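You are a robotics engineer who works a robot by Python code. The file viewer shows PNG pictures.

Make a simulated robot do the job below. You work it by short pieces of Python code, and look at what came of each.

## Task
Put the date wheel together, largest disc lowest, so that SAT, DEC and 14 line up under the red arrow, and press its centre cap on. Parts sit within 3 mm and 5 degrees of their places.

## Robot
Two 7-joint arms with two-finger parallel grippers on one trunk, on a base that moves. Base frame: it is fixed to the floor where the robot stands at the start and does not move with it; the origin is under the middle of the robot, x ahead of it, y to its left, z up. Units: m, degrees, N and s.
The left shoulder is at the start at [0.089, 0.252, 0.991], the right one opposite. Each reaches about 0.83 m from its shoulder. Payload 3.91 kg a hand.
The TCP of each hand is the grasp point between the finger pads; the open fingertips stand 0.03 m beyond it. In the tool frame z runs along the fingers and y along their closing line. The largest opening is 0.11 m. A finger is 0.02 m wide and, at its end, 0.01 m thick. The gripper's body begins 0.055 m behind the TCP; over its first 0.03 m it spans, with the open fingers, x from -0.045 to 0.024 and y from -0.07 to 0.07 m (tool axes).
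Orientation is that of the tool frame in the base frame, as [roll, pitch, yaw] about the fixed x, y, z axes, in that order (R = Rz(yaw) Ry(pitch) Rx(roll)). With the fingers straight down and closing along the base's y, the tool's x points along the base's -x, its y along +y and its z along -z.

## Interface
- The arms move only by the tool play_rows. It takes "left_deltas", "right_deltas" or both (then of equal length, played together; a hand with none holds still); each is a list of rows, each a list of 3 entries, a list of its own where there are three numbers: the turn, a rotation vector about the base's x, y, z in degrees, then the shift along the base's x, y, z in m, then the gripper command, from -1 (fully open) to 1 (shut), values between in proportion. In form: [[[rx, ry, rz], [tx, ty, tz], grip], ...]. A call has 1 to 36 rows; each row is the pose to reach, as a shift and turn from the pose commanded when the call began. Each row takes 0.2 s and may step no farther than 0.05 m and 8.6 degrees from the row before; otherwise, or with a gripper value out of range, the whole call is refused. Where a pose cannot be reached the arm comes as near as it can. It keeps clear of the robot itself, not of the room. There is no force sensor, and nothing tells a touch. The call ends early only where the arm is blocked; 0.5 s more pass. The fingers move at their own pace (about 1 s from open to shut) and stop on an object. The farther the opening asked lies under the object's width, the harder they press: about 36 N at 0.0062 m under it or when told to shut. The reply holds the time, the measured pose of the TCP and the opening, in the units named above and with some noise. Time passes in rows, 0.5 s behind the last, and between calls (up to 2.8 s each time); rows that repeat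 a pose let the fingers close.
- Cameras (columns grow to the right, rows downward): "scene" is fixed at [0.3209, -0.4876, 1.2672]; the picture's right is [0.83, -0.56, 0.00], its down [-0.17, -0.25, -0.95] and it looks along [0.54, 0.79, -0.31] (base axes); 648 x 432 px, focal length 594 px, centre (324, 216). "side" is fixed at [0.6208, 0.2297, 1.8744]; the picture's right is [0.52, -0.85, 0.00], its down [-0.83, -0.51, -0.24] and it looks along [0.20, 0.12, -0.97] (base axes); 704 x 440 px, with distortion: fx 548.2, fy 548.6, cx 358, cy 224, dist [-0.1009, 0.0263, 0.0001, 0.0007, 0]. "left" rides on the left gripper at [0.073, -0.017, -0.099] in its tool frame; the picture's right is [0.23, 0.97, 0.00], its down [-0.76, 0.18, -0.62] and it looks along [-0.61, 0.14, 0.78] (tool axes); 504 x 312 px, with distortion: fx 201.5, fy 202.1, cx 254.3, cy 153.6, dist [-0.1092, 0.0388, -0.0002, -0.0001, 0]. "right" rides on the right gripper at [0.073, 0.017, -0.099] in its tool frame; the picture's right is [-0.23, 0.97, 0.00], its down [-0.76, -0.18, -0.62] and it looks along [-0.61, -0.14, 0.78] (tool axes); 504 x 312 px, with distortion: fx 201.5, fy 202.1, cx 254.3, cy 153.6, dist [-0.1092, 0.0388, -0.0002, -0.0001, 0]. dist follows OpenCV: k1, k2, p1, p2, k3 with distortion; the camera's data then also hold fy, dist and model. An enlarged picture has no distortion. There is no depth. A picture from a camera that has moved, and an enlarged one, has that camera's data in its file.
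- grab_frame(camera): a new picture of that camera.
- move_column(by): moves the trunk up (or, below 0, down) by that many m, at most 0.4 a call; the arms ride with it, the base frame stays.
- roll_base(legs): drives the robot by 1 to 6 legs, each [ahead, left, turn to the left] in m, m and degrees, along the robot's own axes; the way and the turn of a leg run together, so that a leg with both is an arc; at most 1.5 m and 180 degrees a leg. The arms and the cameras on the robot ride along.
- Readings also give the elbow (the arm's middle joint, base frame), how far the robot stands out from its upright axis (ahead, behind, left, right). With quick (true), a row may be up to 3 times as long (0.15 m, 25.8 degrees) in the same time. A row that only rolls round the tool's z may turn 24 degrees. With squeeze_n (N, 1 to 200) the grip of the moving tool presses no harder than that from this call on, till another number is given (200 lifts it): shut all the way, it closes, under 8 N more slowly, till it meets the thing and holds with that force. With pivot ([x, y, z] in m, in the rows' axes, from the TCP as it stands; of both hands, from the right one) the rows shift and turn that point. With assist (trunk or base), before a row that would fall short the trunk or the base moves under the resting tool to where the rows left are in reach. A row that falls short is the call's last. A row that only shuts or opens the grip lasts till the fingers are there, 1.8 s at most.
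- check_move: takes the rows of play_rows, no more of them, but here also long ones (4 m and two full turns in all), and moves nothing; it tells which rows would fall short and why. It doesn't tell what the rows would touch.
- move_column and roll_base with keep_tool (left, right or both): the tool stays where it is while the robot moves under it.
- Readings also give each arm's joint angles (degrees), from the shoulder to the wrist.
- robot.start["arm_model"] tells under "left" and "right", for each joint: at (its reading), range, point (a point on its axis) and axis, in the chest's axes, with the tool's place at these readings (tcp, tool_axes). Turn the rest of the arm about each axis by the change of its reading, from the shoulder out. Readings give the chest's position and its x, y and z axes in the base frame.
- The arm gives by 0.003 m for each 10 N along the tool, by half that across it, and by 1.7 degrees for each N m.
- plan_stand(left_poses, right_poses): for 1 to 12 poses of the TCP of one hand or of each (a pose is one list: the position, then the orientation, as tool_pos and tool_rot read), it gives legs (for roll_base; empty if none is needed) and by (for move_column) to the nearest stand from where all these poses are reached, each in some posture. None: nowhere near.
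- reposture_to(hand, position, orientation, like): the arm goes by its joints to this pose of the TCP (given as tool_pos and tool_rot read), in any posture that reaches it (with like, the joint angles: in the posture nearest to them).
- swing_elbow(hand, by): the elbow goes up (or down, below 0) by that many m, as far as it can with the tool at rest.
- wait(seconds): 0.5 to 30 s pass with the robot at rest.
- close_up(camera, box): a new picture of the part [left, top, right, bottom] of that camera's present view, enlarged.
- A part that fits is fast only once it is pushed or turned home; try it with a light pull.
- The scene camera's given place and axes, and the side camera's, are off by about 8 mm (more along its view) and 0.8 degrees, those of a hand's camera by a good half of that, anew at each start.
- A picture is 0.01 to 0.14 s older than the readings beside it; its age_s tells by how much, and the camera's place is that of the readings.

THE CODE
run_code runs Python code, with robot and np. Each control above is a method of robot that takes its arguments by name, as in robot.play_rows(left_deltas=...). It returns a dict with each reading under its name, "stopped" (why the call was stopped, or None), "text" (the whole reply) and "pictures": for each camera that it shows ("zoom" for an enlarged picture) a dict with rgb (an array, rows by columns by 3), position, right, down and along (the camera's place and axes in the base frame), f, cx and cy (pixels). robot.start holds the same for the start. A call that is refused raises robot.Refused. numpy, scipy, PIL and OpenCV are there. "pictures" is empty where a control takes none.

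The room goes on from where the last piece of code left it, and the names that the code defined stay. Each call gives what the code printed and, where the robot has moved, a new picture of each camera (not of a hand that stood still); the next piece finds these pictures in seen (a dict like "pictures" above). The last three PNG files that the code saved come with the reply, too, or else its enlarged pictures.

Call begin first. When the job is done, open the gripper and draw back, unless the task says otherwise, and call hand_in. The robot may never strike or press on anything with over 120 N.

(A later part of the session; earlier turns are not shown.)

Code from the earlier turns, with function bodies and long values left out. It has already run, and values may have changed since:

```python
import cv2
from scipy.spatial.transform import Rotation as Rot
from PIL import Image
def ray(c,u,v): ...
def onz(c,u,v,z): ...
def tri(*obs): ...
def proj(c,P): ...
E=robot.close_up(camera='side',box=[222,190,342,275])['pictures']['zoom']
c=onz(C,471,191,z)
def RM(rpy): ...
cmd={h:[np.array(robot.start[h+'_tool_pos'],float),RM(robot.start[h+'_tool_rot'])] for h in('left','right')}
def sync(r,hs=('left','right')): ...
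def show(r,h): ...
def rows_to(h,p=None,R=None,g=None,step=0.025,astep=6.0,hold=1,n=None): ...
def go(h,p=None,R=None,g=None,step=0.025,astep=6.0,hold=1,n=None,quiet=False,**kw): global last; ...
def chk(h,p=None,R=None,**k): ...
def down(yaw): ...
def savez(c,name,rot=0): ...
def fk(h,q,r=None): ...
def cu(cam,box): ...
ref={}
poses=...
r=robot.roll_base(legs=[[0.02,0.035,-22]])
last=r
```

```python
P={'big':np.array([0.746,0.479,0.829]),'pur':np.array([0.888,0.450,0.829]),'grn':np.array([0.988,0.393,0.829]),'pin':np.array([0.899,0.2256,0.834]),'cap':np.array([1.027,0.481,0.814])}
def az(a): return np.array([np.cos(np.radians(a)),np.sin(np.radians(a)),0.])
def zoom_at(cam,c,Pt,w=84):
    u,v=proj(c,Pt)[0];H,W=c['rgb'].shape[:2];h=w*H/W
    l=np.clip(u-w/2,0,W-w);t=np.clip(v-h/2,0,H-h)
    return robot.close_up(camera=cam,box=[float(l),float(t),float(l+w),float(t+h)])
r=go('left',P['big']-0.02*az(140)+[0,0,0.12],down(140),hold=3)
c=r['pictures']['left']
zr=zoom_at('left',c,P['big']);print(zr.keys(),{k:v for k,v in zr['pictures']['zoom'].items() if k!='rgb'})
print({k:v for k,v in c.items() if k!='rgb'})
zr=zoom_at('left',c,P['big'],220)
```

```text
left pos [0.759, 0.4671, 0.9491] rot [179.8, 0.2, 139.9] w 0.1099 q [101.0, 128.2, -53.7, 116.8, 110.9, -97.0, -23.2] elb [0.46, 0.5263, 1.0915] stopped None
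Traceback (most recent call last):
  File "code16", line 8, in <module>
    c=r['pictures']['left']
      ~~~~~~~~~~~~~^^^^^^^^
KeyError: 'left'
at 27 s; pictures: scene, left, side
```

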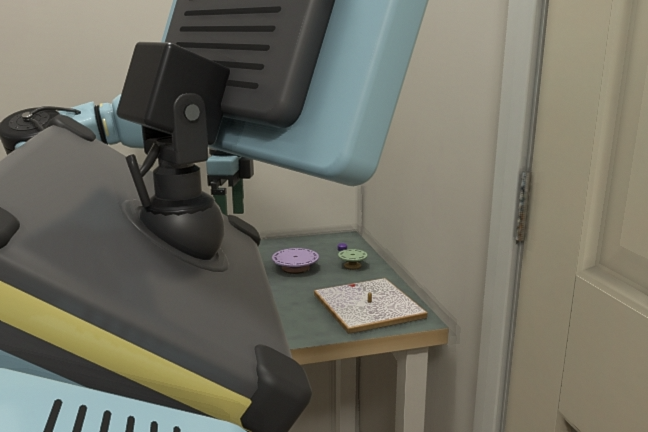

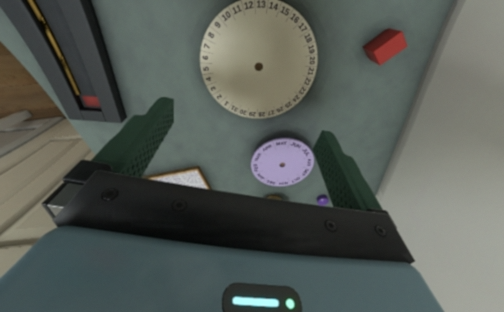

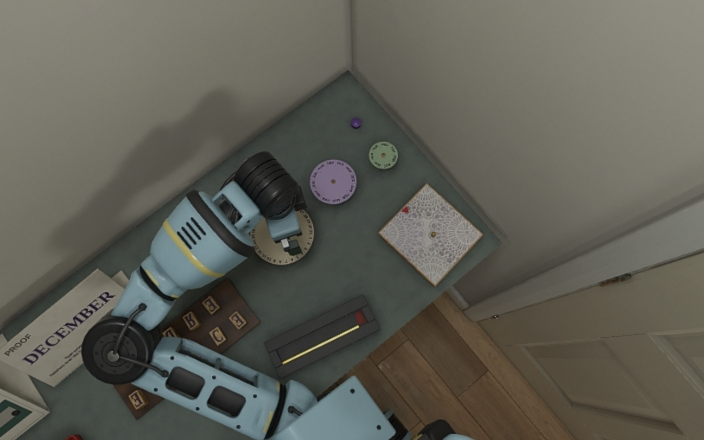

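```python
g=robot.grab_frame(camera='left');print(g.keys());c=g['pictures']['left']
print({k:v for k,v in c.items() if k!='rgb'})
zr=zoom_at('left',c,P['big']);print(zr.keys(),{k:v for k,v in zr['pictures']['zoom'].items() if k!='rgb'})
zr=zoom_at('left',c,P['big'],220)
for i in range(4):
    r=robot.wait(seconds=0.5);show(r,'left');print(robot.grab_frame(camera='left')['pictures']['left']['position'])
print(cmd['left'][0],cmd['left'][1].as_euler('xyz',degrees=True))
```

```text
dict_keys(['stopped', 'text', 'taken', 'pictures'])
{'position': array([0.6924, 0.5006, 1.0463]), 'right': array([0.4512, 0.8924, 0.0021]), 'down': array([ 0.6965, -0.3536,  0.6243]), 'along': array([ 0.5579, -0.2803, -0.7812]), 'f': 201.5, 'cx': 254.3, 'cy': 153.6, 'fy': 202.1, 'dist': array([-0.1092,  0.0388, -0.0002, -0.0001,  0.    ]), 'model': 'radial', 'age_s': 0.016}
dict_keys(['stopped', 'text', '5.62 times; it has an f, cx and cy of its own', 'pictures']) {'position': array([0.6924, 0.5006, 1.0463]), 'right': array([0.4512, 0.8924, 0.0021]), 'down': array([ 0.6965, -0.3536,  0.6243]), 'along': array([ 0.5579, -0.2803, -0.7812]), 'f': 1133.3, 'cx': 226.6, 'cy': 660.4, 'age_s': 0.016}
left pos [0.759, 0.4669, 0.9491] rot [179.8, 0.0, 140.0] w 0.1099 q [101.0, 128.2, -53.6, 116.8, 110.9, -97.0, -23.1] elb [0.46, 0.5263, 1.0915] stopped None
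[0.6925 0.5003 1.0464]
left pos [0.7591, 0.4668, 0.9491] rot [179.8, 0.0, 140.0] w 0.1099 q [101.0, 128.2, -53.6, 116.8, 110.9, -97.0, -23.1] elb [0.46, 0.5263, 1.0915] stopped None
[0.6925 0.5003 1.0464]
left pos [0.7591, 0.4668, 0.9491] rot [179.8, 0.0, 140.0] w 0.1099 q [101.0, 128.2, -53.6, 116.8, 110.9, -97.0, -23.1] elb [0.46, 0.5263, 1.0915] stopped None
[0.6925 0.5003 1.0464]
left pos [0.7591, 0.4668, 0.9491] rot [179.8, 0.0, 140.0] w 0.1099 q [101.0, 128.2, -53.6, 116.8, 110.9, -97.0, -23.1] elb [0.46, 0.5263, 1.0915] stopped None
[0.6925 0.5003 1.0464]
[0.7613 0.4661 0.949 ] [180.   0. 140.]
at 29 s; pictures: scene, side, 043_zoom.png, 044_zoom.png
```

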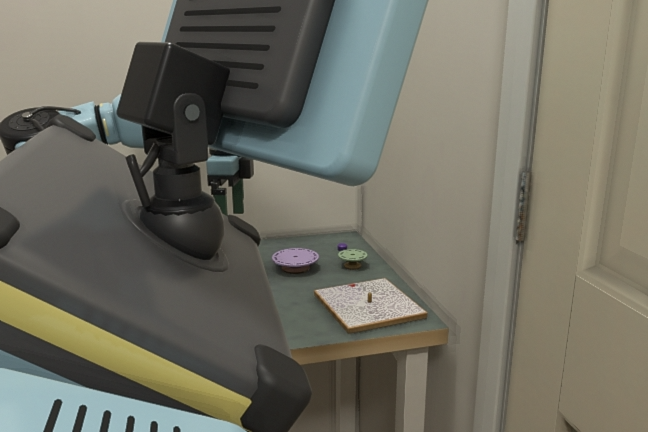

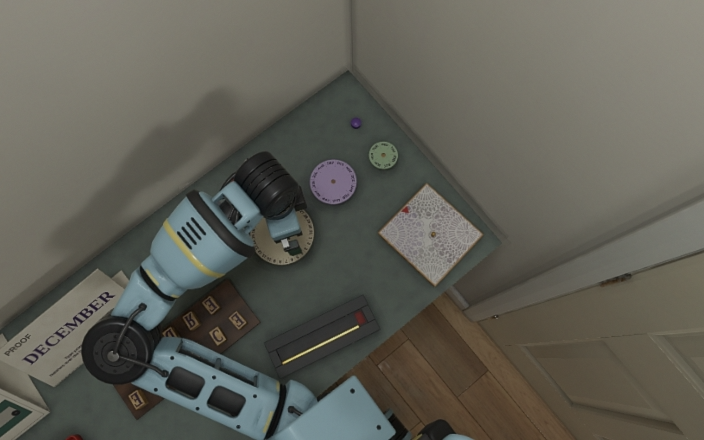

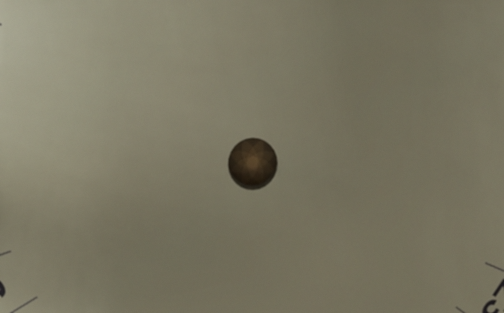

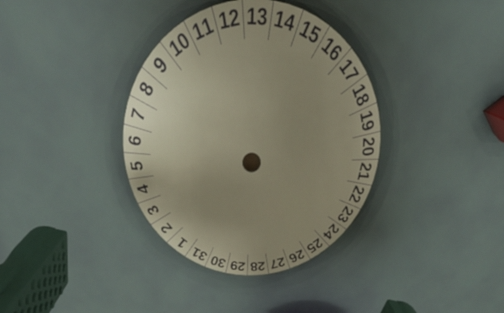

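```python
from scipy import ndimage as ndi
def find_hole(z,pred=None,dbg=None):
    im=np.asarray(z['rgb']).astype(float);g=cv2.GaussianBlur(im[...,1].astype(np.float32),(0,0),1.0)
    u,v=pred
    H,W=g.shape;yy,xx=np.mgrid[:H,:W]
    dist=np.linalg.norm(z['_P']-z['position']);rp=0.0045/dist*z['f']
    ring=(np.hypot(xx-u,yy-v)<rp*3.2)
    if ring.sum()<50: return None
    bg=np.percentile(g[ring],70)
    m=(g<bg*0.72);lab,n=ndi.label(m);best=None
    for i in range(1,n+1):
        mm=ndi.binary_fill_holes(lab==i);a=mm.sum()
        if a<rp*rp*1.2 or a>rp*rp*8: continue
        cy,cx=ndi.center_of_mass(mm);d=np.hypot(cx-u,cy-v)
        if d<rp*2.5 and(best is None or d<best[0]): best=(d,mm)
    if best is None: return None
    cs,_=cv2.findContours(best[1].astype(np.uint8),cv2.RETR_EXTERNAL,cv2.CHAIN_APPROX_NONE)
    pts=max(cs,key=len)[:,0,:]
    (cx,cy),(a,b),ang=cv2.fitEllipse(pts)
    if best[1].sum()<0.85*np.pi*a*b/4: return None
    return cx+0.5,cy+0.5,a,b
def visible(c,Pt):
    u,v=proj(c,Pt)[0]
    if not(12<u<492 and 10<v<165+ (u-80)*0.11): return False
    if 85<u<182 and v>90 and v>90+(150-u)*1.0: return False
    if 308<u<390 and v>122: return False
    return True
views=[];thumbs=[]
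def capture(names=('big','pur','grn')):
    r=robot.wait(seconds=0.5);c=robot.grab_frame(camera='left')['pictures']['left']
    V={'tp':np.array(r['left_tool_pos']),'tr':RM(r['left_tool_rot']),'c':c,'obs':{},'z':{},'q':r['left_joint angles'],'cmd':(cmd['left'][0].copy(),cmd['left'][1])}
    for n in names:
        if not visible(c,P[n]): continue
        z=zoom_at('left',c,P[n])['pictures']['zoom'];z['_P']=P[n];V['z'][n]=z
        if n in('big','pur','grn'):
            h=find_hole(z,proj(z,P[n])[0])
            if h: V['obs'][n]=h
    views.append(V);print(len(views)-1,V['tp'],np.round(V['tp']-cmd['left'][0],4),{k:np.round(v,1).tolist() for k,v in V['obs'].items()},list(V['z']))
    return V
capture()
for pos,yaw in [([0.75,0.44,0.93],95),([0.77,0.46,0.89],95),([0.76,0.48,0.89],150),([0.77,0.50,0.90],215),([0.80,0.50,0.95],260)]:
    t=chk('left',pos,down(yaw))
    if 'every' not in t: print(t);continue
    go('left',pos,down(yaw),quiet=True,astep=8);capture()
```

```text
0 [0.7591 0.4669 0.9491] [-0.0022  0.0008  0.0001] {'big': [253.2, 163.5, 49.0, 51.6], 'pur': [242.4, 148.1, 24.9, 36.4]} ['big', 'pur']
1 [0.7492 0.4399 0.9306] [-0.0008 -0.0001  0.0006] {'big': [237.0, 156.4, 55.2, 62.1], 'pur': [216.0, 157.0, 31.5, 49.5], 'grn': [219.7, 147.1, 19.5, 38.9]} ['big', 'pur', 'grn']
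2 [0.7683 0.4611 0.8904] [-0.0017  0.0011  0.0004] {'big': [245.3, 150.3, 63.9, 68.6]} ['big']
3 [0.76   0.479  0.8913] [ 0.     -0.001   0.0013] {'big': [249.2, 169.1, 61.1, 63.5]} ['big']
4 [0.7699 0.5004 0.899 ] [-0.0001  0.0004 -0.001 ] {'big': [234.4, 197.9, 61.9, 64.3], 'grn': [249.7, 161.7, 24.2, 56.2]} ['big', 'grn']
5 [0.7995 0.4992 0.949 ] [-0.0005 -0.0008 -0.001 ] {'big': [205.9, 187.6, 44.4, 51.6], 'pur': [239.2, 183.7, 45.1, 63.3]} ['big', 'pur']
at 40 s; pictures: scene, left, side, 080_zoom.png, 085_zoom.png, 086_zoom.png
```

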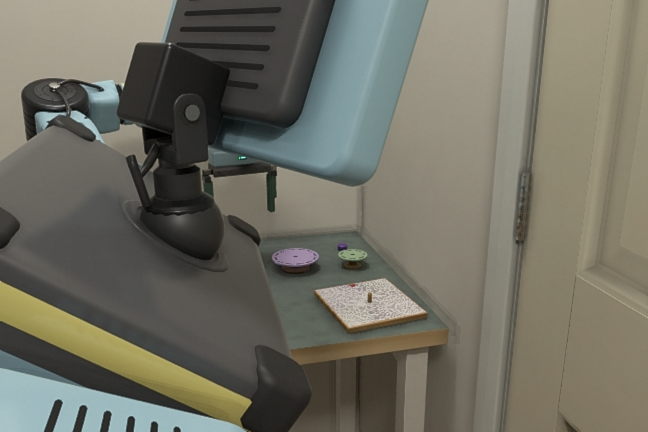

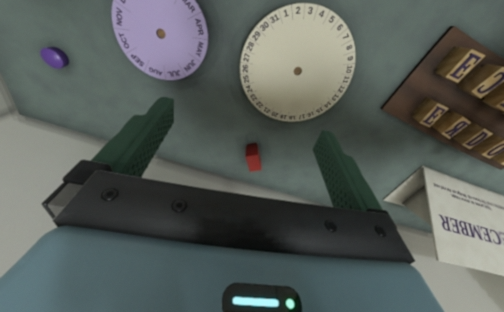

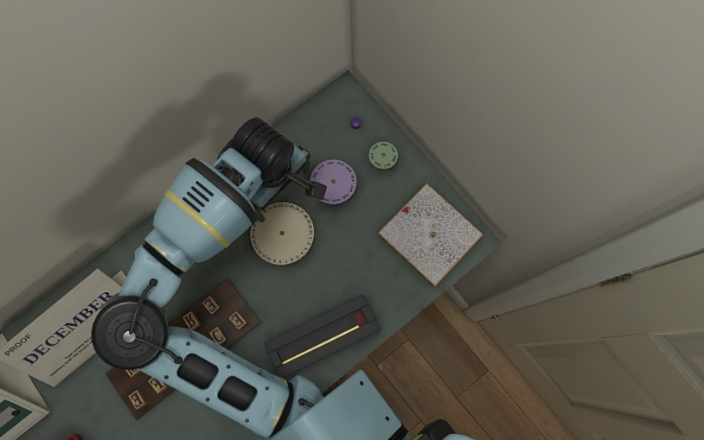

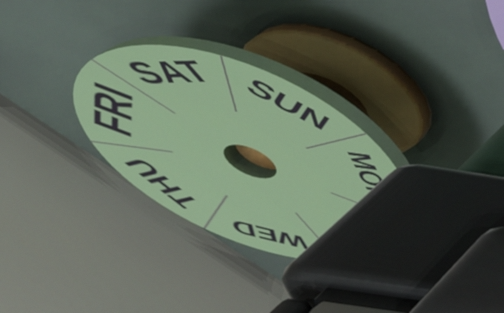

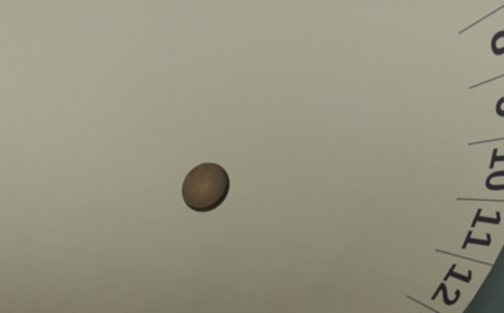

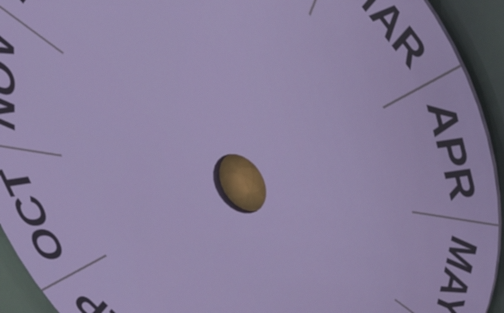

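```python
def tn(p): return np.array([0.9397*p[0]-0.342*p[1],0.342*p[0]+0.9397*p[1]])
al=('big','pur','grn','pin','cap')
for pos,yaw in [([0.87,0.45,0.90],240),([0.88,0.44,0.90],170),([0.87,0.42,0.90],100),([0.96,0.40,0.91],125),([0.96,0.41,0.91],200),([0.90,0.28,0.93],245),([0.89,0.23,0.89],200),([0.885,0.225,0.89],140),([0.89,0.20,0.89],80)]:
    t=chk('left',pos,down(yaw))
    if 'every' not in t: print(t);continue
    r=go('left',pos,down(yaw),quiet=True,astep=8)
    if r['stopped']: break
    capture(al)
show(last,'left')
```

```text
6 [0.8687 0.4491 0.9013] [-0.0013 -0.0009  0.0013] {'pur': [222.5, 174.9, 51.2, 58.4], 'grn': [243.1, 177.1, 42.1, 70.9]} ['big', 'pur', 'grn']
7 [0.8797 0.4388 0.8988] [-0.0003 -0.0012 -0.0012] {'pur': [229.2, 182.4, 50.4, 56.5]} ['pur', 'pin']
8 [0.8705 0.4192 0.8993] [ 0.0005 -0.0008 -0.0007] {'pur': [237.0, 159.3, 58.1, 64.6]} ['pur', 'cap']
9 [0.9587 0.4009 0.9108] [-0.0013  0.0009  0.0008] {'grn': [241.0, 172.0, 44.8, 51.6]} ['grn', 'cap']
10 [0.9582 0.4094 0.9091] [-0.0018 -0.0006 -0.0009] {'pur': [197.8, 190.8, 51.5, 66.6], 'grn': [229.7, 176.1, 46.2, 54.2]} ['pur', 'grn', 'cap']
11 [0.9001 0.2802 0.9301] [0.0001 0.0002 0.0001] {'grn': [224.8, 147.8, 24.0, 37.7]} ['grn', 'pin']
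12 [0.8907 0.2291 0.8905] [ 0.0007 -0.0009  0.0005] {} ['pur', 'pin']
13 [0.8852 0.2247 0.8887] [ 0.0002 -0.0003 -0.0013] {} ['grn', 'pin']
14 [0.8898 0.1989 0.8903] [-0.0002 -0.0011  0.0003] {} ['pin']
left pos [0.8897, 0.1991, 0.8905] rot [-179.9, -0.1, 80.1] w 0.1099 q [105.2, 70.8, -49.9, 115.7, 92.8, -111.4, -34.8] elb [0.742, 0.4443, 0.9639] stopped None
at 62 s; pictures: scene, left, side, 136_zoom.png, 137_zoom.png, 142_zoom.png
```

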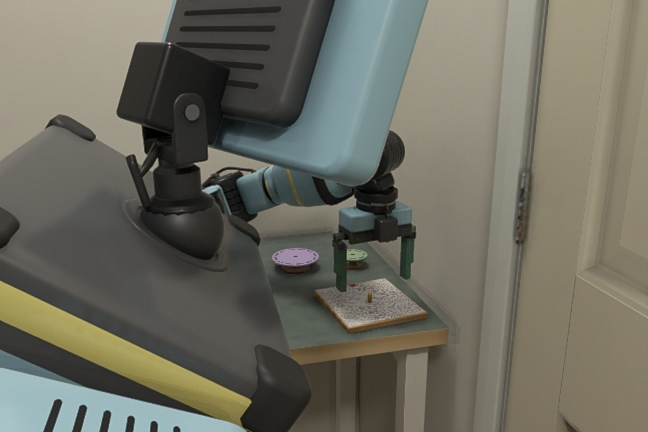

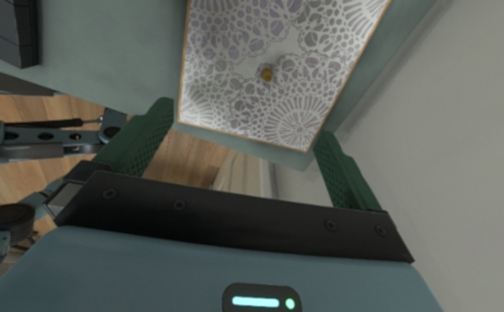

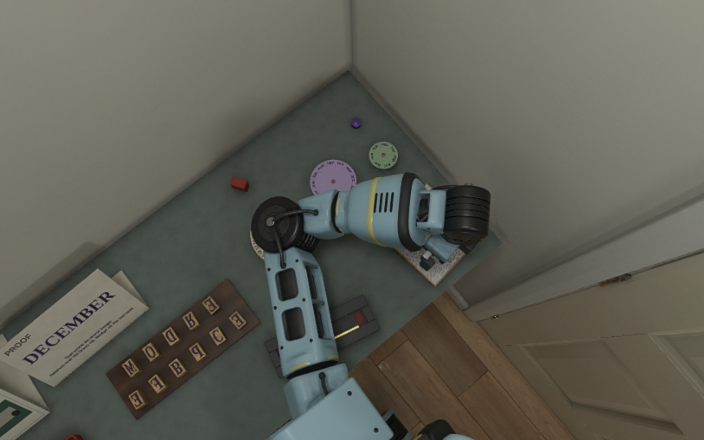

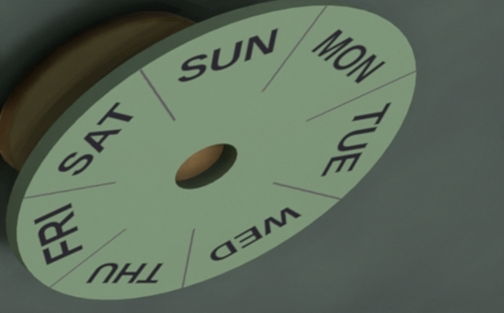

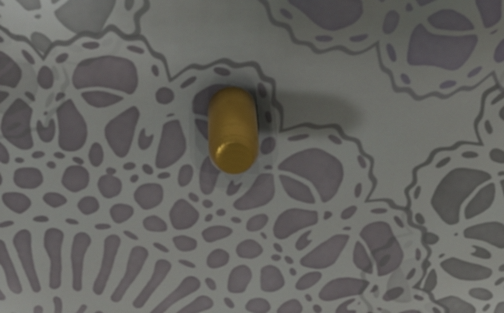

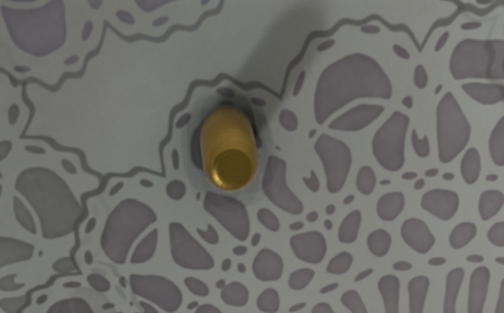

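```python
r=robot.swing_elbow(hand='left',by=0.15);last=r;show(r,'left')
from scipy.optimize import least_squares
Rn=np.array([[0.23,0.97,0.0],[-0.76,0.18,-0.62],[-0.61,0.14,0.78]]).T
# mean mount from data
Ms=[];ts=[]
for V in views:
    c=V['c'];Rc=np.array([c['right'],c['down'],c['along']]).T
    Ms.append(V['tr'].inv()*Rot.from_matrix(Rc));ts.append(V['tr'].inv().apply(c['position']-V['tp']))
Rm=Rot.concatenate(Ms).mean();tm=np.mean(ts,0)
print(tm,np.std(ts,0),[round(np.degrees((m*Rm.inv()).magnitude()),2) for m in Ms])
def campose(V,x,mode):
    if mode=='cam':
        c=V['c'];Rc=Rot.from_matrix(np.array([c['right'],c['down'],c['along']]).T);Rt=Rc*Rm.inv();tp=c['position']-Rt.apply(tm)
    elif mode=='tool': Rt,tp=V['tr'],V['tp']
    elif mode=='cmd': tp,Rt=V['cmd']
    return Rt*Rm*Rot.from_rotvec(x[3:6]),tp+Rt.apply(tm+x[:3])
def fixcam(z,Rc,pc):
    M=Rc.as_matrix();d=dict(z);d.update(position=pc,right=M[:,0],down=M[:,1],along=M[:,2]);return d
names=['big','pur','grn']
def resid(x,mode):
    out=[]
    for V in views:
        Rc,pc=campose(V,x,mode)
        for n,h in V['obs'].items():
            if n not in names: continue
            z=fixcam(V['z'][n],Rc,pc);Pt=x[6+3*names.index(n):9+3*names.index(n)]
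            e=proj(z,Pt)[0]-np.array(h[:2]);out+=list(e*np.dot(Pt-pc,z['along'])/z['f']*1000)
    return np.array(out+list(x[:3]/0.005*0.3)+list(x[3:6]/0.01*0.3))
for mode in('cam','tool','cmd'):
    s=least_squares(resid,np.r_[np.zeros(6),np.concatenate([P[n] for n in names])],args=(mode,),x_scale=1e-3)
    print(mode,'rms mm',np.sqrt(np.mean(s.fun[:-6]**2)),s.x[:3],np.degrees(s.x[3:6]),s.x[6:].reshape(-1,3))
```

```text
left pos [0.8897, 0.1988, 0.8906] rot [-179.9, -0.1, 80.2] w 0.1099 q [165.1, 72.6, -120.3, 115.7, 103.1, -92.1, -37.5] elb [0.7216, 0.4574, 1.0661] stopped None
[ 0.073  -0.0174 -0.0984] [0.0009 0.0007 0.0008] [np.float64(0.11), np.float64(0.25), np.float64(0.12), np.float64(0.12), np.float64(0.15), np.float64(0.11), np.float64(0.1), np.float64(0.07), np.float64(0.07), np.float64(0.08), np.float64(0.18), np.float64(0.08), np.float64(0.05), np.float64(0.08), np.float64(0.13)]
cam rms mm 0.4921340334460114 [0.0045 0.002  0.0002] [-0.215   0.2959  0.0262] [[0.7472 0.4825 0.8233]
 [0.8907 0.452  0.8226]
 [0.9923 0.3935 0.8229]]
tool rms mm 0.4245354202629167 [ 0.0048  0.0032 -0.0043] [-0.4862  0.1245  0.0183] [[0.748  0.483  0.8283]
 [0.8911 0.4521 0.8285]
 [0.992  0.3945 0.8285]]
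cmd rms mm 0.4691879942522643 [ 0.0036  0.0022 -0.    ] [0.0075 0.4513 0.1961] [[0.7485 0.483  0.8227]
 [0.8921 0.4527 0.8225]
 [0.9927 0.3944 0.8228]]
at 64 s; pictures: scene, side
```

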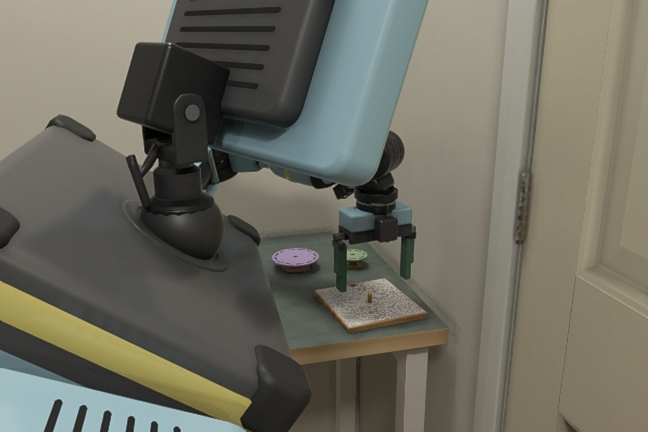

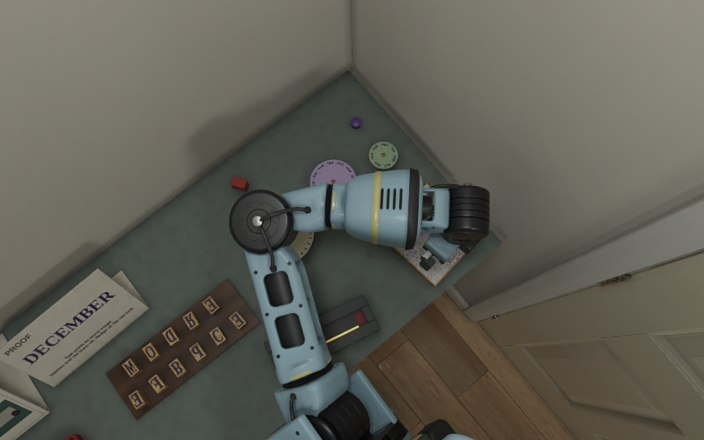

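```python
def toolcam(z,x):
    Rc=Rm*Rot.from_rotvec(x[3:6]);return fixcam(z,Rc,tm+x[:3])
X=least_squares(resid,np.r_[np.zeros(6),np.concatenate([P[n] for n in names])],args=('tool',),x_scale=1e-3).x
def w2g(w): return float(np.clip(1-2*w/0.11,-1,1))
from PIL import ImageDraw
def pil(z,s=1):
    im=Image.fromarray(np.asarray(z['rgb']).astype(np.uint8))
    return im.resize((im.width*s,im.height*s),Image.LANCZOS) if s>1 else im
def bright(z,gam=0.6):
    d=dict(z);d['rgb']=(255*(np.asarray(z['rgb'])/255.)**gam).astype(np.uint8);return d
def sheet(ims,name,cols=2):
    w=max(i.width for i in ims);h=max(i.height for i in ims);rows=(len(ims)+cols-1)//cols
    S_=Image.new('RGB',(w*cols,h*rows))
    for k,i in enumerate(ims): S_.paste(i,((k%cols)*w,(k//cols)*h))
    S_.save(name)
fing=[];ims=[]
go('left',[0.885,0.24,0.91],down(100),quiet=True)
for w in (0.11,0.07,0.03):
    r=go('left',g=w2g(w),quiet=True,hold=2);r=robot.wait(seconds=0.5);wm=r['left_grip_width'];print(wm)
    c=robot.grab_frame(camera='left')['pictures']['left'];ct=toolcam(c,X)
    for s in(-1,1):
        z=zoom_at('left',ct,[0,s*(wm/2+0.002),0.025])['pictures']['zoom'];fing.append((wm,s,z))
        im=pil(bright(z));d=ImageDraw.Draw(im)
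        for u,v in proj(toolcam(z,X),[[0.01,s*wm/2,0.03],[-0.01,s*wm/2,0.03],[0.01,s*(wm/2+0.01),0.03],[0.01,s*wm/2,0.02],[-0.01,s*wm/2,0.02]]): d.ellipse([u-2,v-2,u+2,v+2],fill='red')
        ims.append(im)
sheet(ims,'f.png')
go('left',g=-1,quiet=True)
```

```text
0.1099
0.07
0.0301
at 71 s; pictures: scene, left, side, f.png
```

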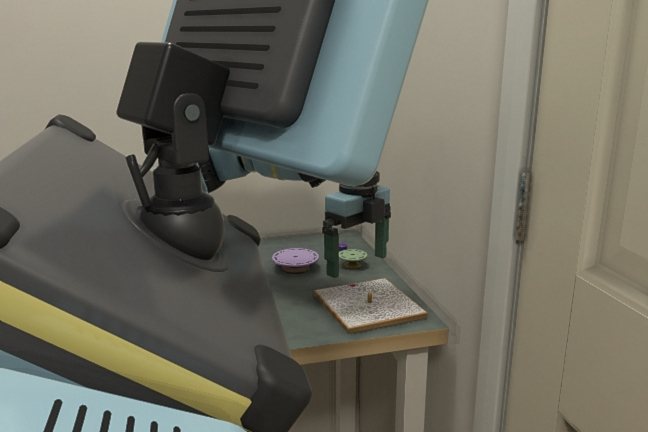

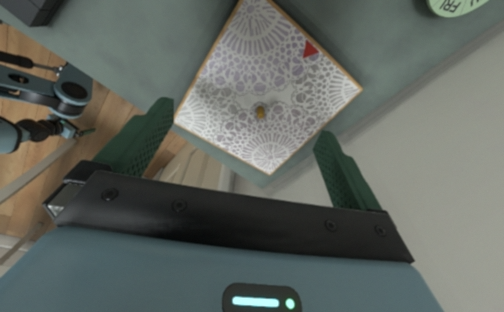

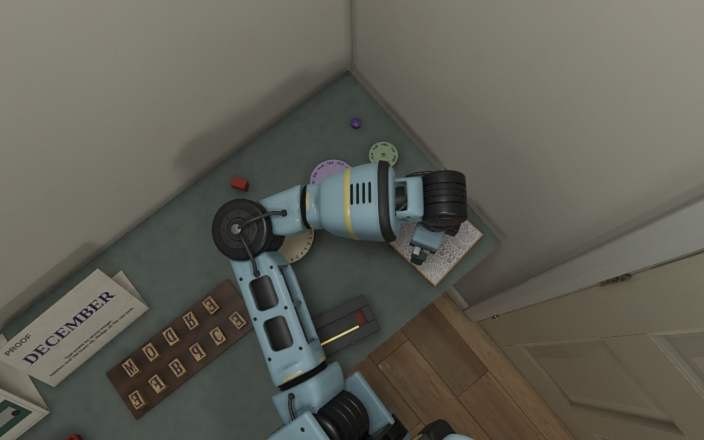

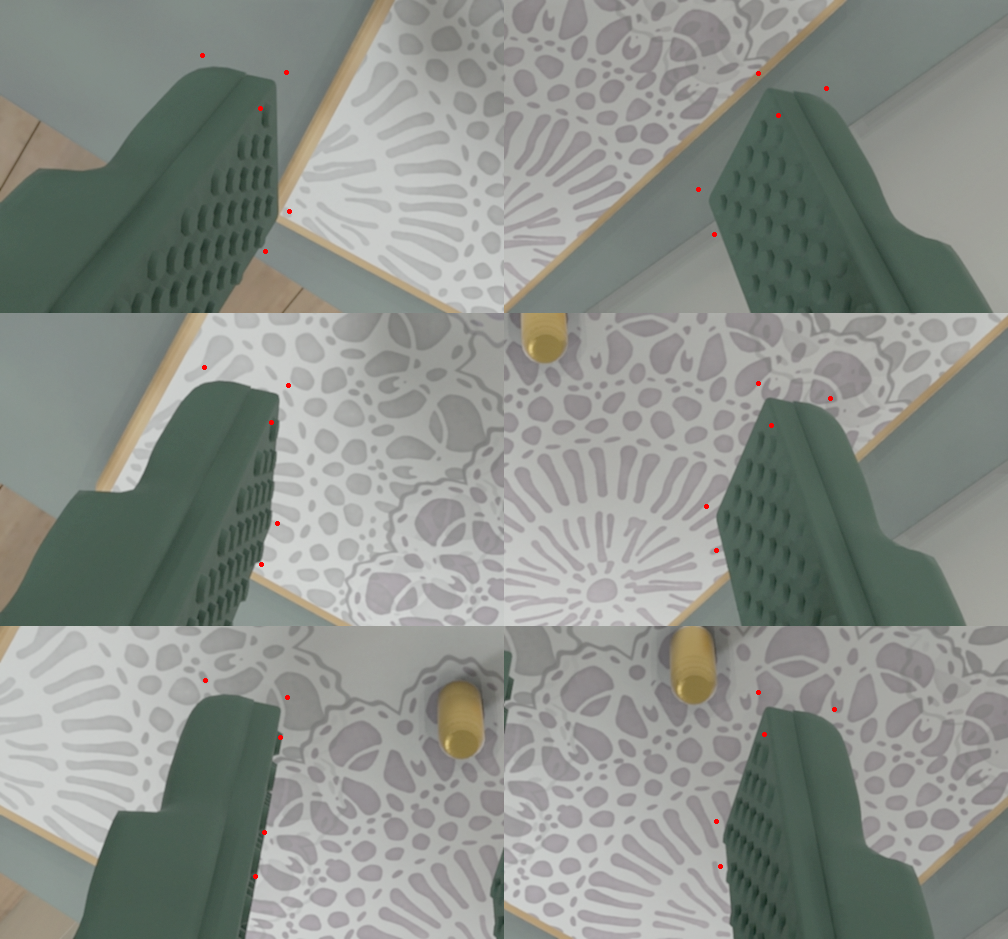

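```python
fobs=[(0,1,277,80),(0,-1,279,214),(1,1,264,88),(1,-1,205,202),(2,1,280,82),(3,1,263,84),(3,-1,212,202),(4,1,280,81),(5,1,261,80),(5,-1,220,202)]
def pin_sheet():
    ims=[]
    for i in (7,11,12,13,14):
        im=pil(bright(views[i]['z']['pin'],0.8));ims.append(im)
    for i in (8,9,10): ims.append(pil(bright(views[i]['z']['cap'],0.7)))
    sheet(ims,'p.png',2)
pin_sheet()
def resid2(x,mode):
    out=list(resid(x,mode))
    for k,sx,u,v in fobs:
        wm,s,z=fing[k];zc=toolcam(z,x);Pt=np.array([sx*x[-1],s*(wm/2+x[-2]),0.03])
        out+=list((proj(zc,Pt)[0]-[u,v])*np.dot(Pt-zc['position'],zc['along'])/z['f']*1000*3)
    return np.array(out)
for mode in('cam','cmd','tool'):
    s=least_squares(resid2,np.r_[X[:15],0.001,0.01],args=(mode,),x_scale=1e-3)
    print(mode,'rms mm',np.sqrt(np.mean(s.fun[:-26]**2)),np.sqrt(np.mean(s.fun[-20:]**2))/3,s.x[:3],np.degrees(s.x[3:6]),s.x[6:15].reshape(-1,3),s.x[-2:])
X=s.x
```

```text
cam rms mm 0.5563765741587509 0.12898076654360421 [ 0.004   0.0031 -0.0028] [-0.0914  0.2052 -0.1587] [[0.7473 0.4826 0.8269]
 [0.8906 0.4523 0.8257]
 [0.9922 0.3941 0.8258]] [0.0008 0.0096]
cmd rms mm 0.5065073280197161 0.14735824976590345 [ 0.0032  0.0025 -0.0027] [0.0955 0.4607 0.0007] [[0.7485 0.483  0.8256]
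 [0.8921 0.4529 0.825 ]
 [0.9927 0.3949 0.8255]] [0.0008 0.0095]
tool rms mm 0.4616042827662742 0.1390231075810916 [ 0.0044  0.003  -0.0019] [-0.3887  0.1993 -0.1015] [[0.748  0.4829 0.8259]
 [0.8912 0.4522 0.8258]
 [0.9922 0.3947 0.8259]] [0.0007 0.0096]
at 71 s; pictures: p.png
```

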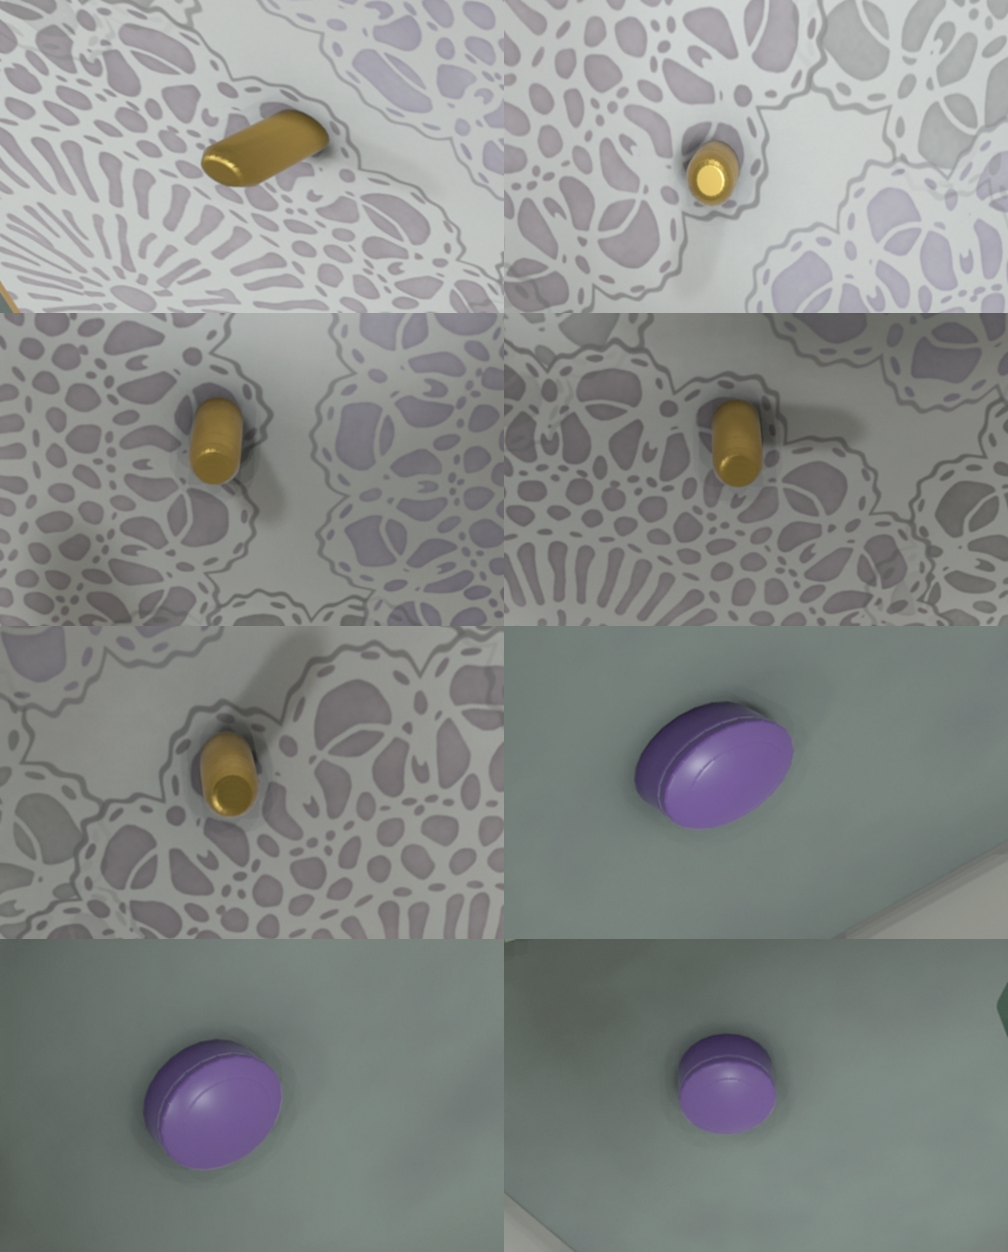

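```python
def wc(V,z):
    Rc,pc=campose(V,X,'tool');return fixcam(z,Rc,pc)
for i,n in enumerate(names): P[n]=X[6+3*i:9+3*i].copy()
top={7:(220,168),11:(206,181),12:(213,153),13:(234,156),14:(232,167)}
bas={7:(301,132),11:(211,163),12:(218,109),13:(233,110),14:(227,130)}
pt=tri(*[(wc(views[i],views[i]['z']['pin']),*top[i]) for i in top]);pb=tri(*[(wc(views[i],views[i]['z']['pin']),*bas[i]) for i in bas]);print(pt,pb)
P['pin']=pt[0]
print('cap',tri(*[(wc(views[i],views[i]['z']['cap']),u,v) for i,u,v in[(8,222,151),(9,220,172),(10,224,160)]]))
def ortho(c,C,half,N=700):
    xs=(np.arange(N)+0.5-N/2)*2*half/N
    gx,gy=np.meshgrid(xs,-xs);Pt=np.stack([C[0]+gx.ravel(),C[1]+gy.ravel(),np.full(N*N,C[2])],1)
    uv=proj(c,Pt).reshape(N,N,2).astype(np.float32)-0.5
    return cv2.remap(np.asarray(c['rgb']).astype(np.uint8),uv[...,0],uv[...,1],cv2.INTER_CUBIC)
ims=[]
for i in (12,13,14,11):
    ims.append(Image.fromarray(ortho(wc(views[i],views[i]['c']),pb[0],0.11,500)))
sheet(ims,'o.png',2)
```

```text
(array([0.9026, 0.226 , 0.8287]), [0.0004, 0.0005, 0.0006, 0.0006, 0.0006]) (array([0.903, 0.226, 0.813]), [0.0002, 0.0009, 0.0006, 0.0006, 0.0002])
cap (array([1.0304, 0.4836, 0.8104]), [0.0005, 0.0004, 0.0009])
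at 71 s; pictures: o.png
```

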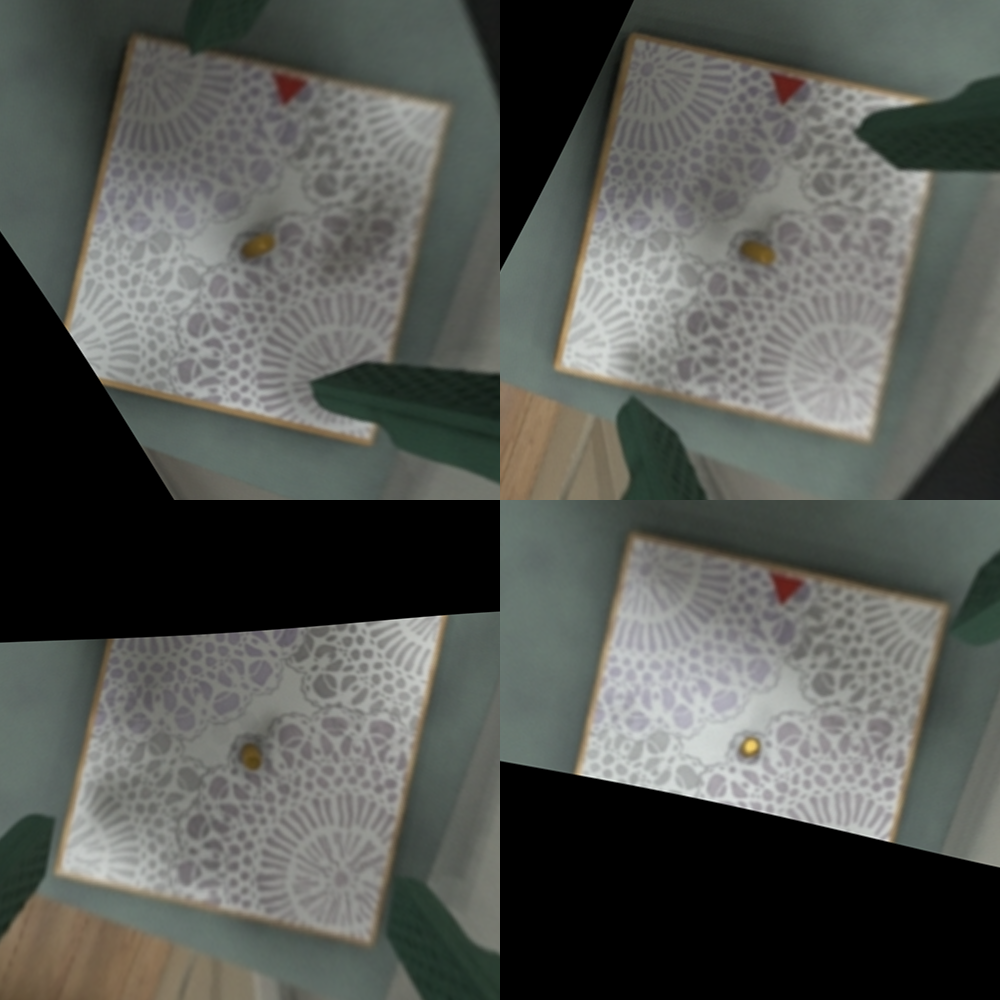

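```python
ARROW=77.2;PB=pb[0].copy()
def look():
    r=robot.wait(seconds=0.5);c=robot.grab_frame(camera='left')['pictures']['left']
    V={'tp':np.array(r['left_tool_pos']),'tr':RM(r['left_tool_rot']),'c':c,'w':r['left_grip_width'],'r':r}
    V['cw']=wc(V,c);V['ct']=toolcam(c,X);return V
def zoomw(V,Pt,w=84):
    z=zoom_at('left',V['cw'],Pt,w)['pictures']['zoom'];return wc(V,z)
def mosaic(V,C,half,N=800,w=130):
    # top view from several enlarged pictures
    xs=(np.arange(N)+0.5-N/2)*2*half/N;gx,gy=np.meshgrid(xs,-xs)
    Pt=np.stack([C[0]+gx.ravel(),C[1]+gy.ravel(),np.full(N*N,C[2])],1)
    out=ortho(V['cw'],C,half,N).astype(float);uv=proj(V['cw'],Pt[(gx.ravel()**2+gy.ravel()**2)<half**2])
    l,t=np.maximum(uv.min(0),0);rr,b=np.minimum(uv.max(0),[504,200]);h=w*312/504
    nx=max(1,int(np.ceil((rr-l-10)/(w-14))));ny=max(1,int(np.ceil((b-t-10)/(h-14))));best=np.zeros((N,N))
    for cx in (np.linspace(l+w/2,rr-w/2,nx) if nx>1 else [(l+rr)/2]):
        for cy in (np.linspace(t+h/2,b-h/2,ny) if ny>1 else [(t+b)/2]):
            L=np.clip(cx-w/2,0,504-w);T=np.clip(cy-h/2,0,312-h)
            z=wc(V,cu('left',[L,T,L+w,T+h]));q=proj(z,Pt).reshape(N,N,2);H,W=z['rgb'].shape[:2]
            m=np.minimum(np.minimum(q[...,0],W-q[...,0]),np.minimum(q[...,1],H-q[...,1]))-2
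            o=ortho(z,C,half,N);k=m>best;out[k]=o[k];best[k]=m[k]
    return out.astype(np.uint8)
def overlay(o,half,radii=(),angs=(),c=(0,0)):
    im=Image.fromarray(o);d=ImageDraw.Draw(im);N=im.width;s=N/2/half;cx=N/2+c[0]*s-0.5;cy=N/2-c[1]*s-0.5
    for r_ in radii:
        for a in np.arange(0,360,3): 
            u=cx+r_*s*np.cos(np.radians(a));v=cy-r_*s*np.sin(np.radians(a));d.point([u,v],fill='red');d.point([u+1,v],fill='red')
    for a in angs: d.line([cx,cy,cx+N*np.cos(np.radians(a)),cy-N*np.sin(np.radians(a))],fill='blue')
    return im
r=go('left',P['big']-0.005*az(140)+[0,0,0.13],down(140),astep=8)
V=look();Ob=mosaic(V,P['big'],0.07)
overlay(Ob,0.07,[0.0625,0.0045],[140]).save('o.png')
```

```text
left pos [0.7503, 0.4793, 0.9557] rot [-180.0, 0.1, 139.8] w 0.11 q [122.0, 122.3, -60.7, 115.3, 103.8, -112.3, -21.7] elb [0.4753, 0.544, 1.023] stopped None
at 74 s; pictures: scene, left, side, o.png
```

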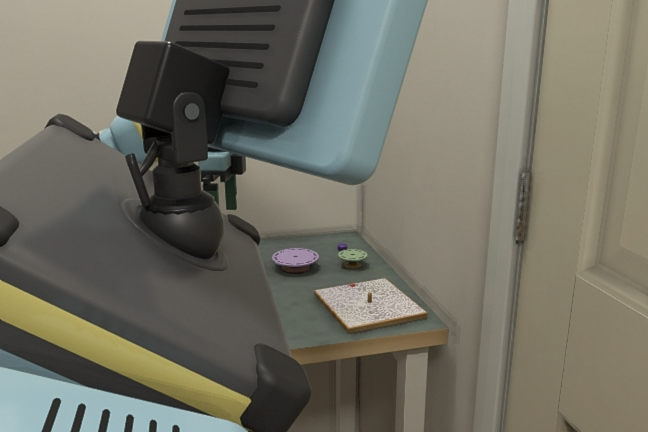

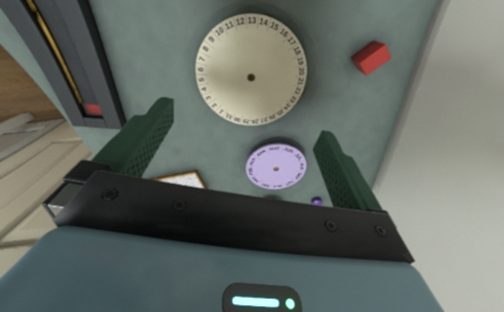

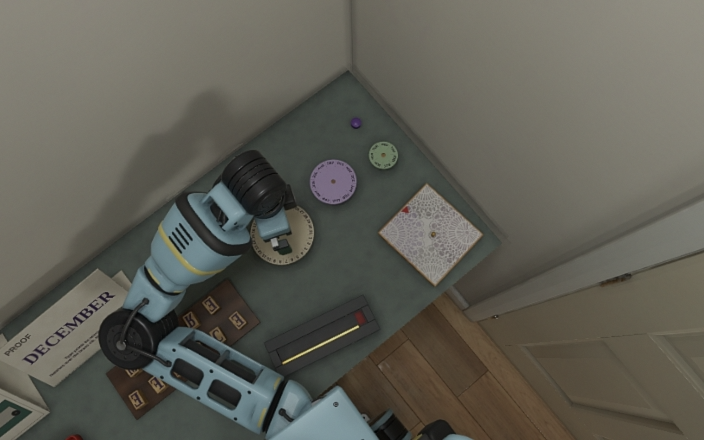

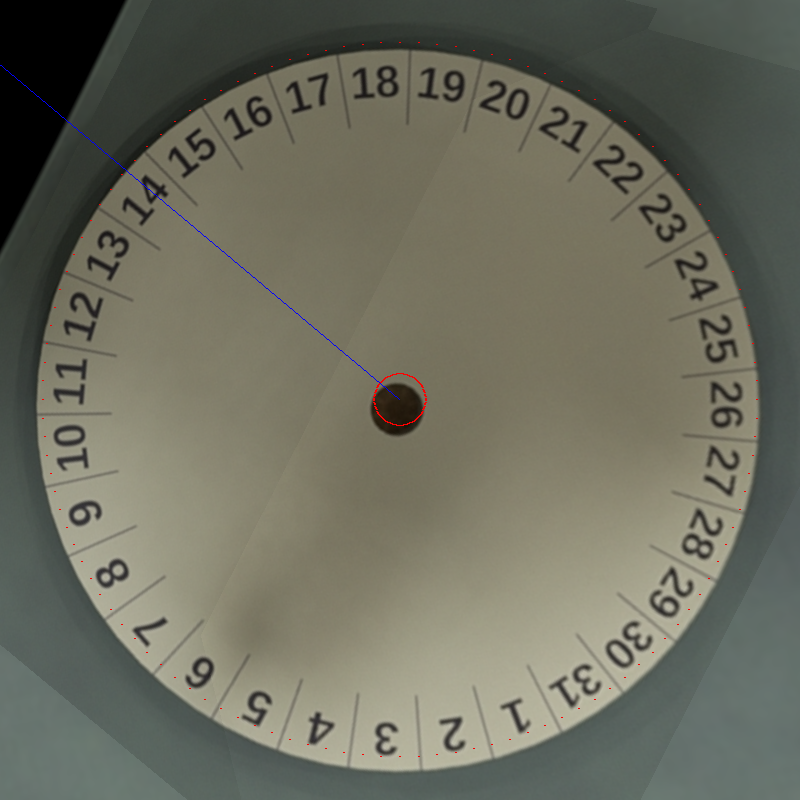

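```python
def hole_tool(V,Pw,zw=None,name=None):
    """hole centre (top face at world height zw) in tool frame and in world"""
    z0=zoom_at('left',V['cw'],Pw)['pictures']['zoom'];z=wc(V,z0);z['_P']=np.array(Pw)
    h=find_hole(z,proj(z,Pw)[0])
    if h is None: return None,None,z
    pw=onz(z,h[0],h[1],Pw[2] if zw is None else zw)
    return V['tr'].inv().apply(pw-V['tp']),pw,z
YB=140.0
r=go('left',P['big']-0.050*az(YB)+[0,0,0.045],down(YB),step=0.015)
r=robot.swing_elbow(hand='left',by=0.06);last=r;show(r,'left')
V=look();ht,pw,z=hole_tool(V,P['big']);print(ht,pw)
```

```text
left pos [0.7857, 0.4509, 0.8711] rot [180.0, 0.0, 140.3] w 0.11 q [107.1, 121.5, -68.3, 119.6, 101.1, -90.0, -17.8] elb [0.4891, 0.5391, 1.0559] stopped None
left pos [0.7861, 0.4509, 0.8708] rot [180.0, 0.0, 140.3] w 0.11 q [88.2, 126.6, -60.4, 119.5, 107.7, -77.9, -20.9] elb [0.4932, 0.5235, 1.1187] stopped None
[ 0.0494 -0.0004  0.0452] [0.7478 0.4822 0.8259]
at 78 s; pictures: scene, left, side, 174_zoom.png
```

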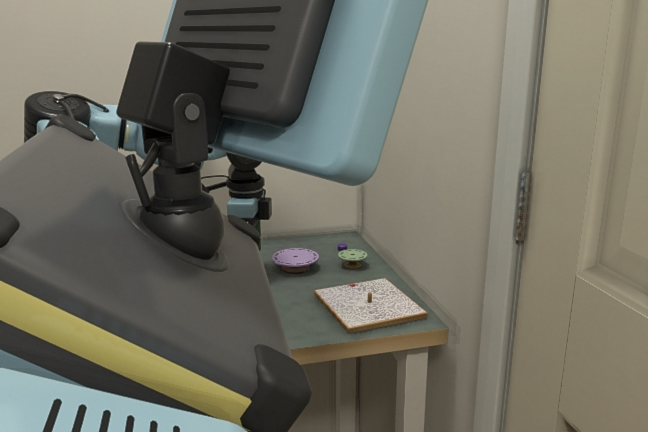

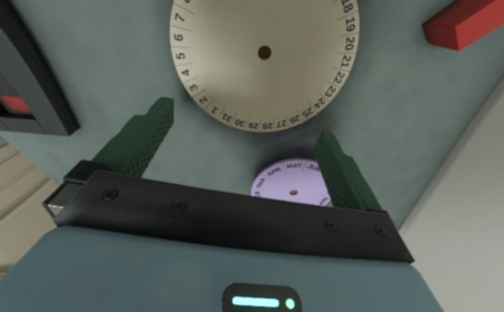

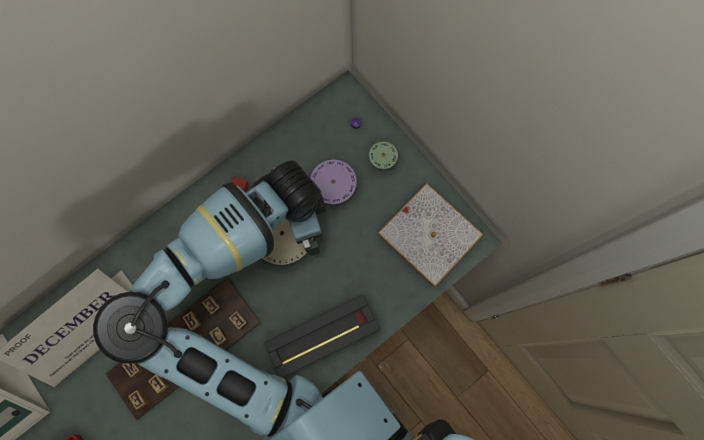

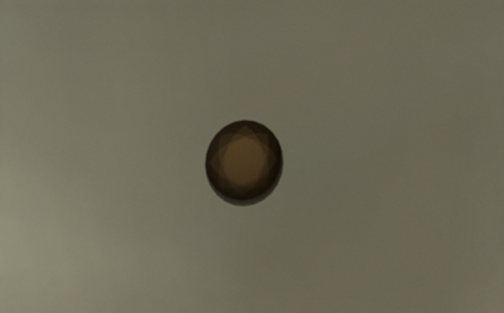

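```python
def nudge(dt,**k):
    p,R=cmd['left'];return go('left',p+R.apply(dt),None,**k)
def tool_ortho(V,cx,zt,half,N=800,mos=True):
    # top view in the tool frame (picture up = tool +x, right = tool +y), plane at tool z=zt
    xs=(np.arange(N)+0.5-N/2)*2*half/N;gy,gx=np.meshgrid(xs,-xs)
    Pt=np.stack([cx[0]+gx.ravel(),cx[1]+gy.ravel(),np.full(N*N,zt)],1)
    def rm(c):
        uv=proj(c,Pt).reshape(N,N,2).astype(np.float32)
        return cv2.remap(np.asarray(c['rgb']).astype(np.uint8),uv[...,0]-.5,uv[...,1]-.5,cv2.INTER_CUBIC),uv
    out,uv=rm(V['ct'])
    if mos:
        m=((gx**2+gy**2)<half**2);q=uv[m];w=170;h=w*312/504
        l,t=np.maximum(q.min(0),0);rr,b=np.minimum(q.max(0),[504,200])
        nx=max(1,int(np.ceil((rr-l-20)/(w-20))));ny=max(1,int(np.ceil((b-t-20)/(h-20))));best=np.zeros((N,N))
        for u in (np.linspace(l+w/2,rr-w/2,nx) if nx>1 else [(l+rr)/2]):
            for v in (np.linspace(t+h/2,b-h/2,ny) if ny>1 else [(t+b)/2]):
                L=np.clip(u-w/2,0,504-w);T=np.clip(v-h/2,0,312-h)
                z=toolcam(cu('left',[L,T,L+w,T+h]),X);o,q=rm(z);H,W=z['rgb'].shape[:2]
                mm=np.minimum(np.minimum(q[...,0],W-q[...,0]),np.minimum(q[...,1],H-q[...,1]))-2
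                k=mm>best;out[k]=o[k];best[k]=mm[k]
    return out
r=nudge([0.003,-0.0004,0.0215],step=0.006)
V=look();ht,pw,z=hole_tool(V,P['big']);print(ht,pw)
o=tool_ortho(V,ht,ht[2],0.07);overlay(o,0.07,[0.063,0.0045],[90]).save('o.png')
```

```text
left pos [0.7842, 0.4512, 0.8501] rot [180.0, 0.0, 140.3] w 0.11 q [88.1, 126.4, -64.1, 120.5, 105.8, -74.4, -20.7] elb [0.4943, 0.5232, 1.1144] stopped None
[0.0466 0.0005 0.0243] [0.7487 0.4812 0.8259]
at 80 s; pictures: scene, left, side, o.png
```

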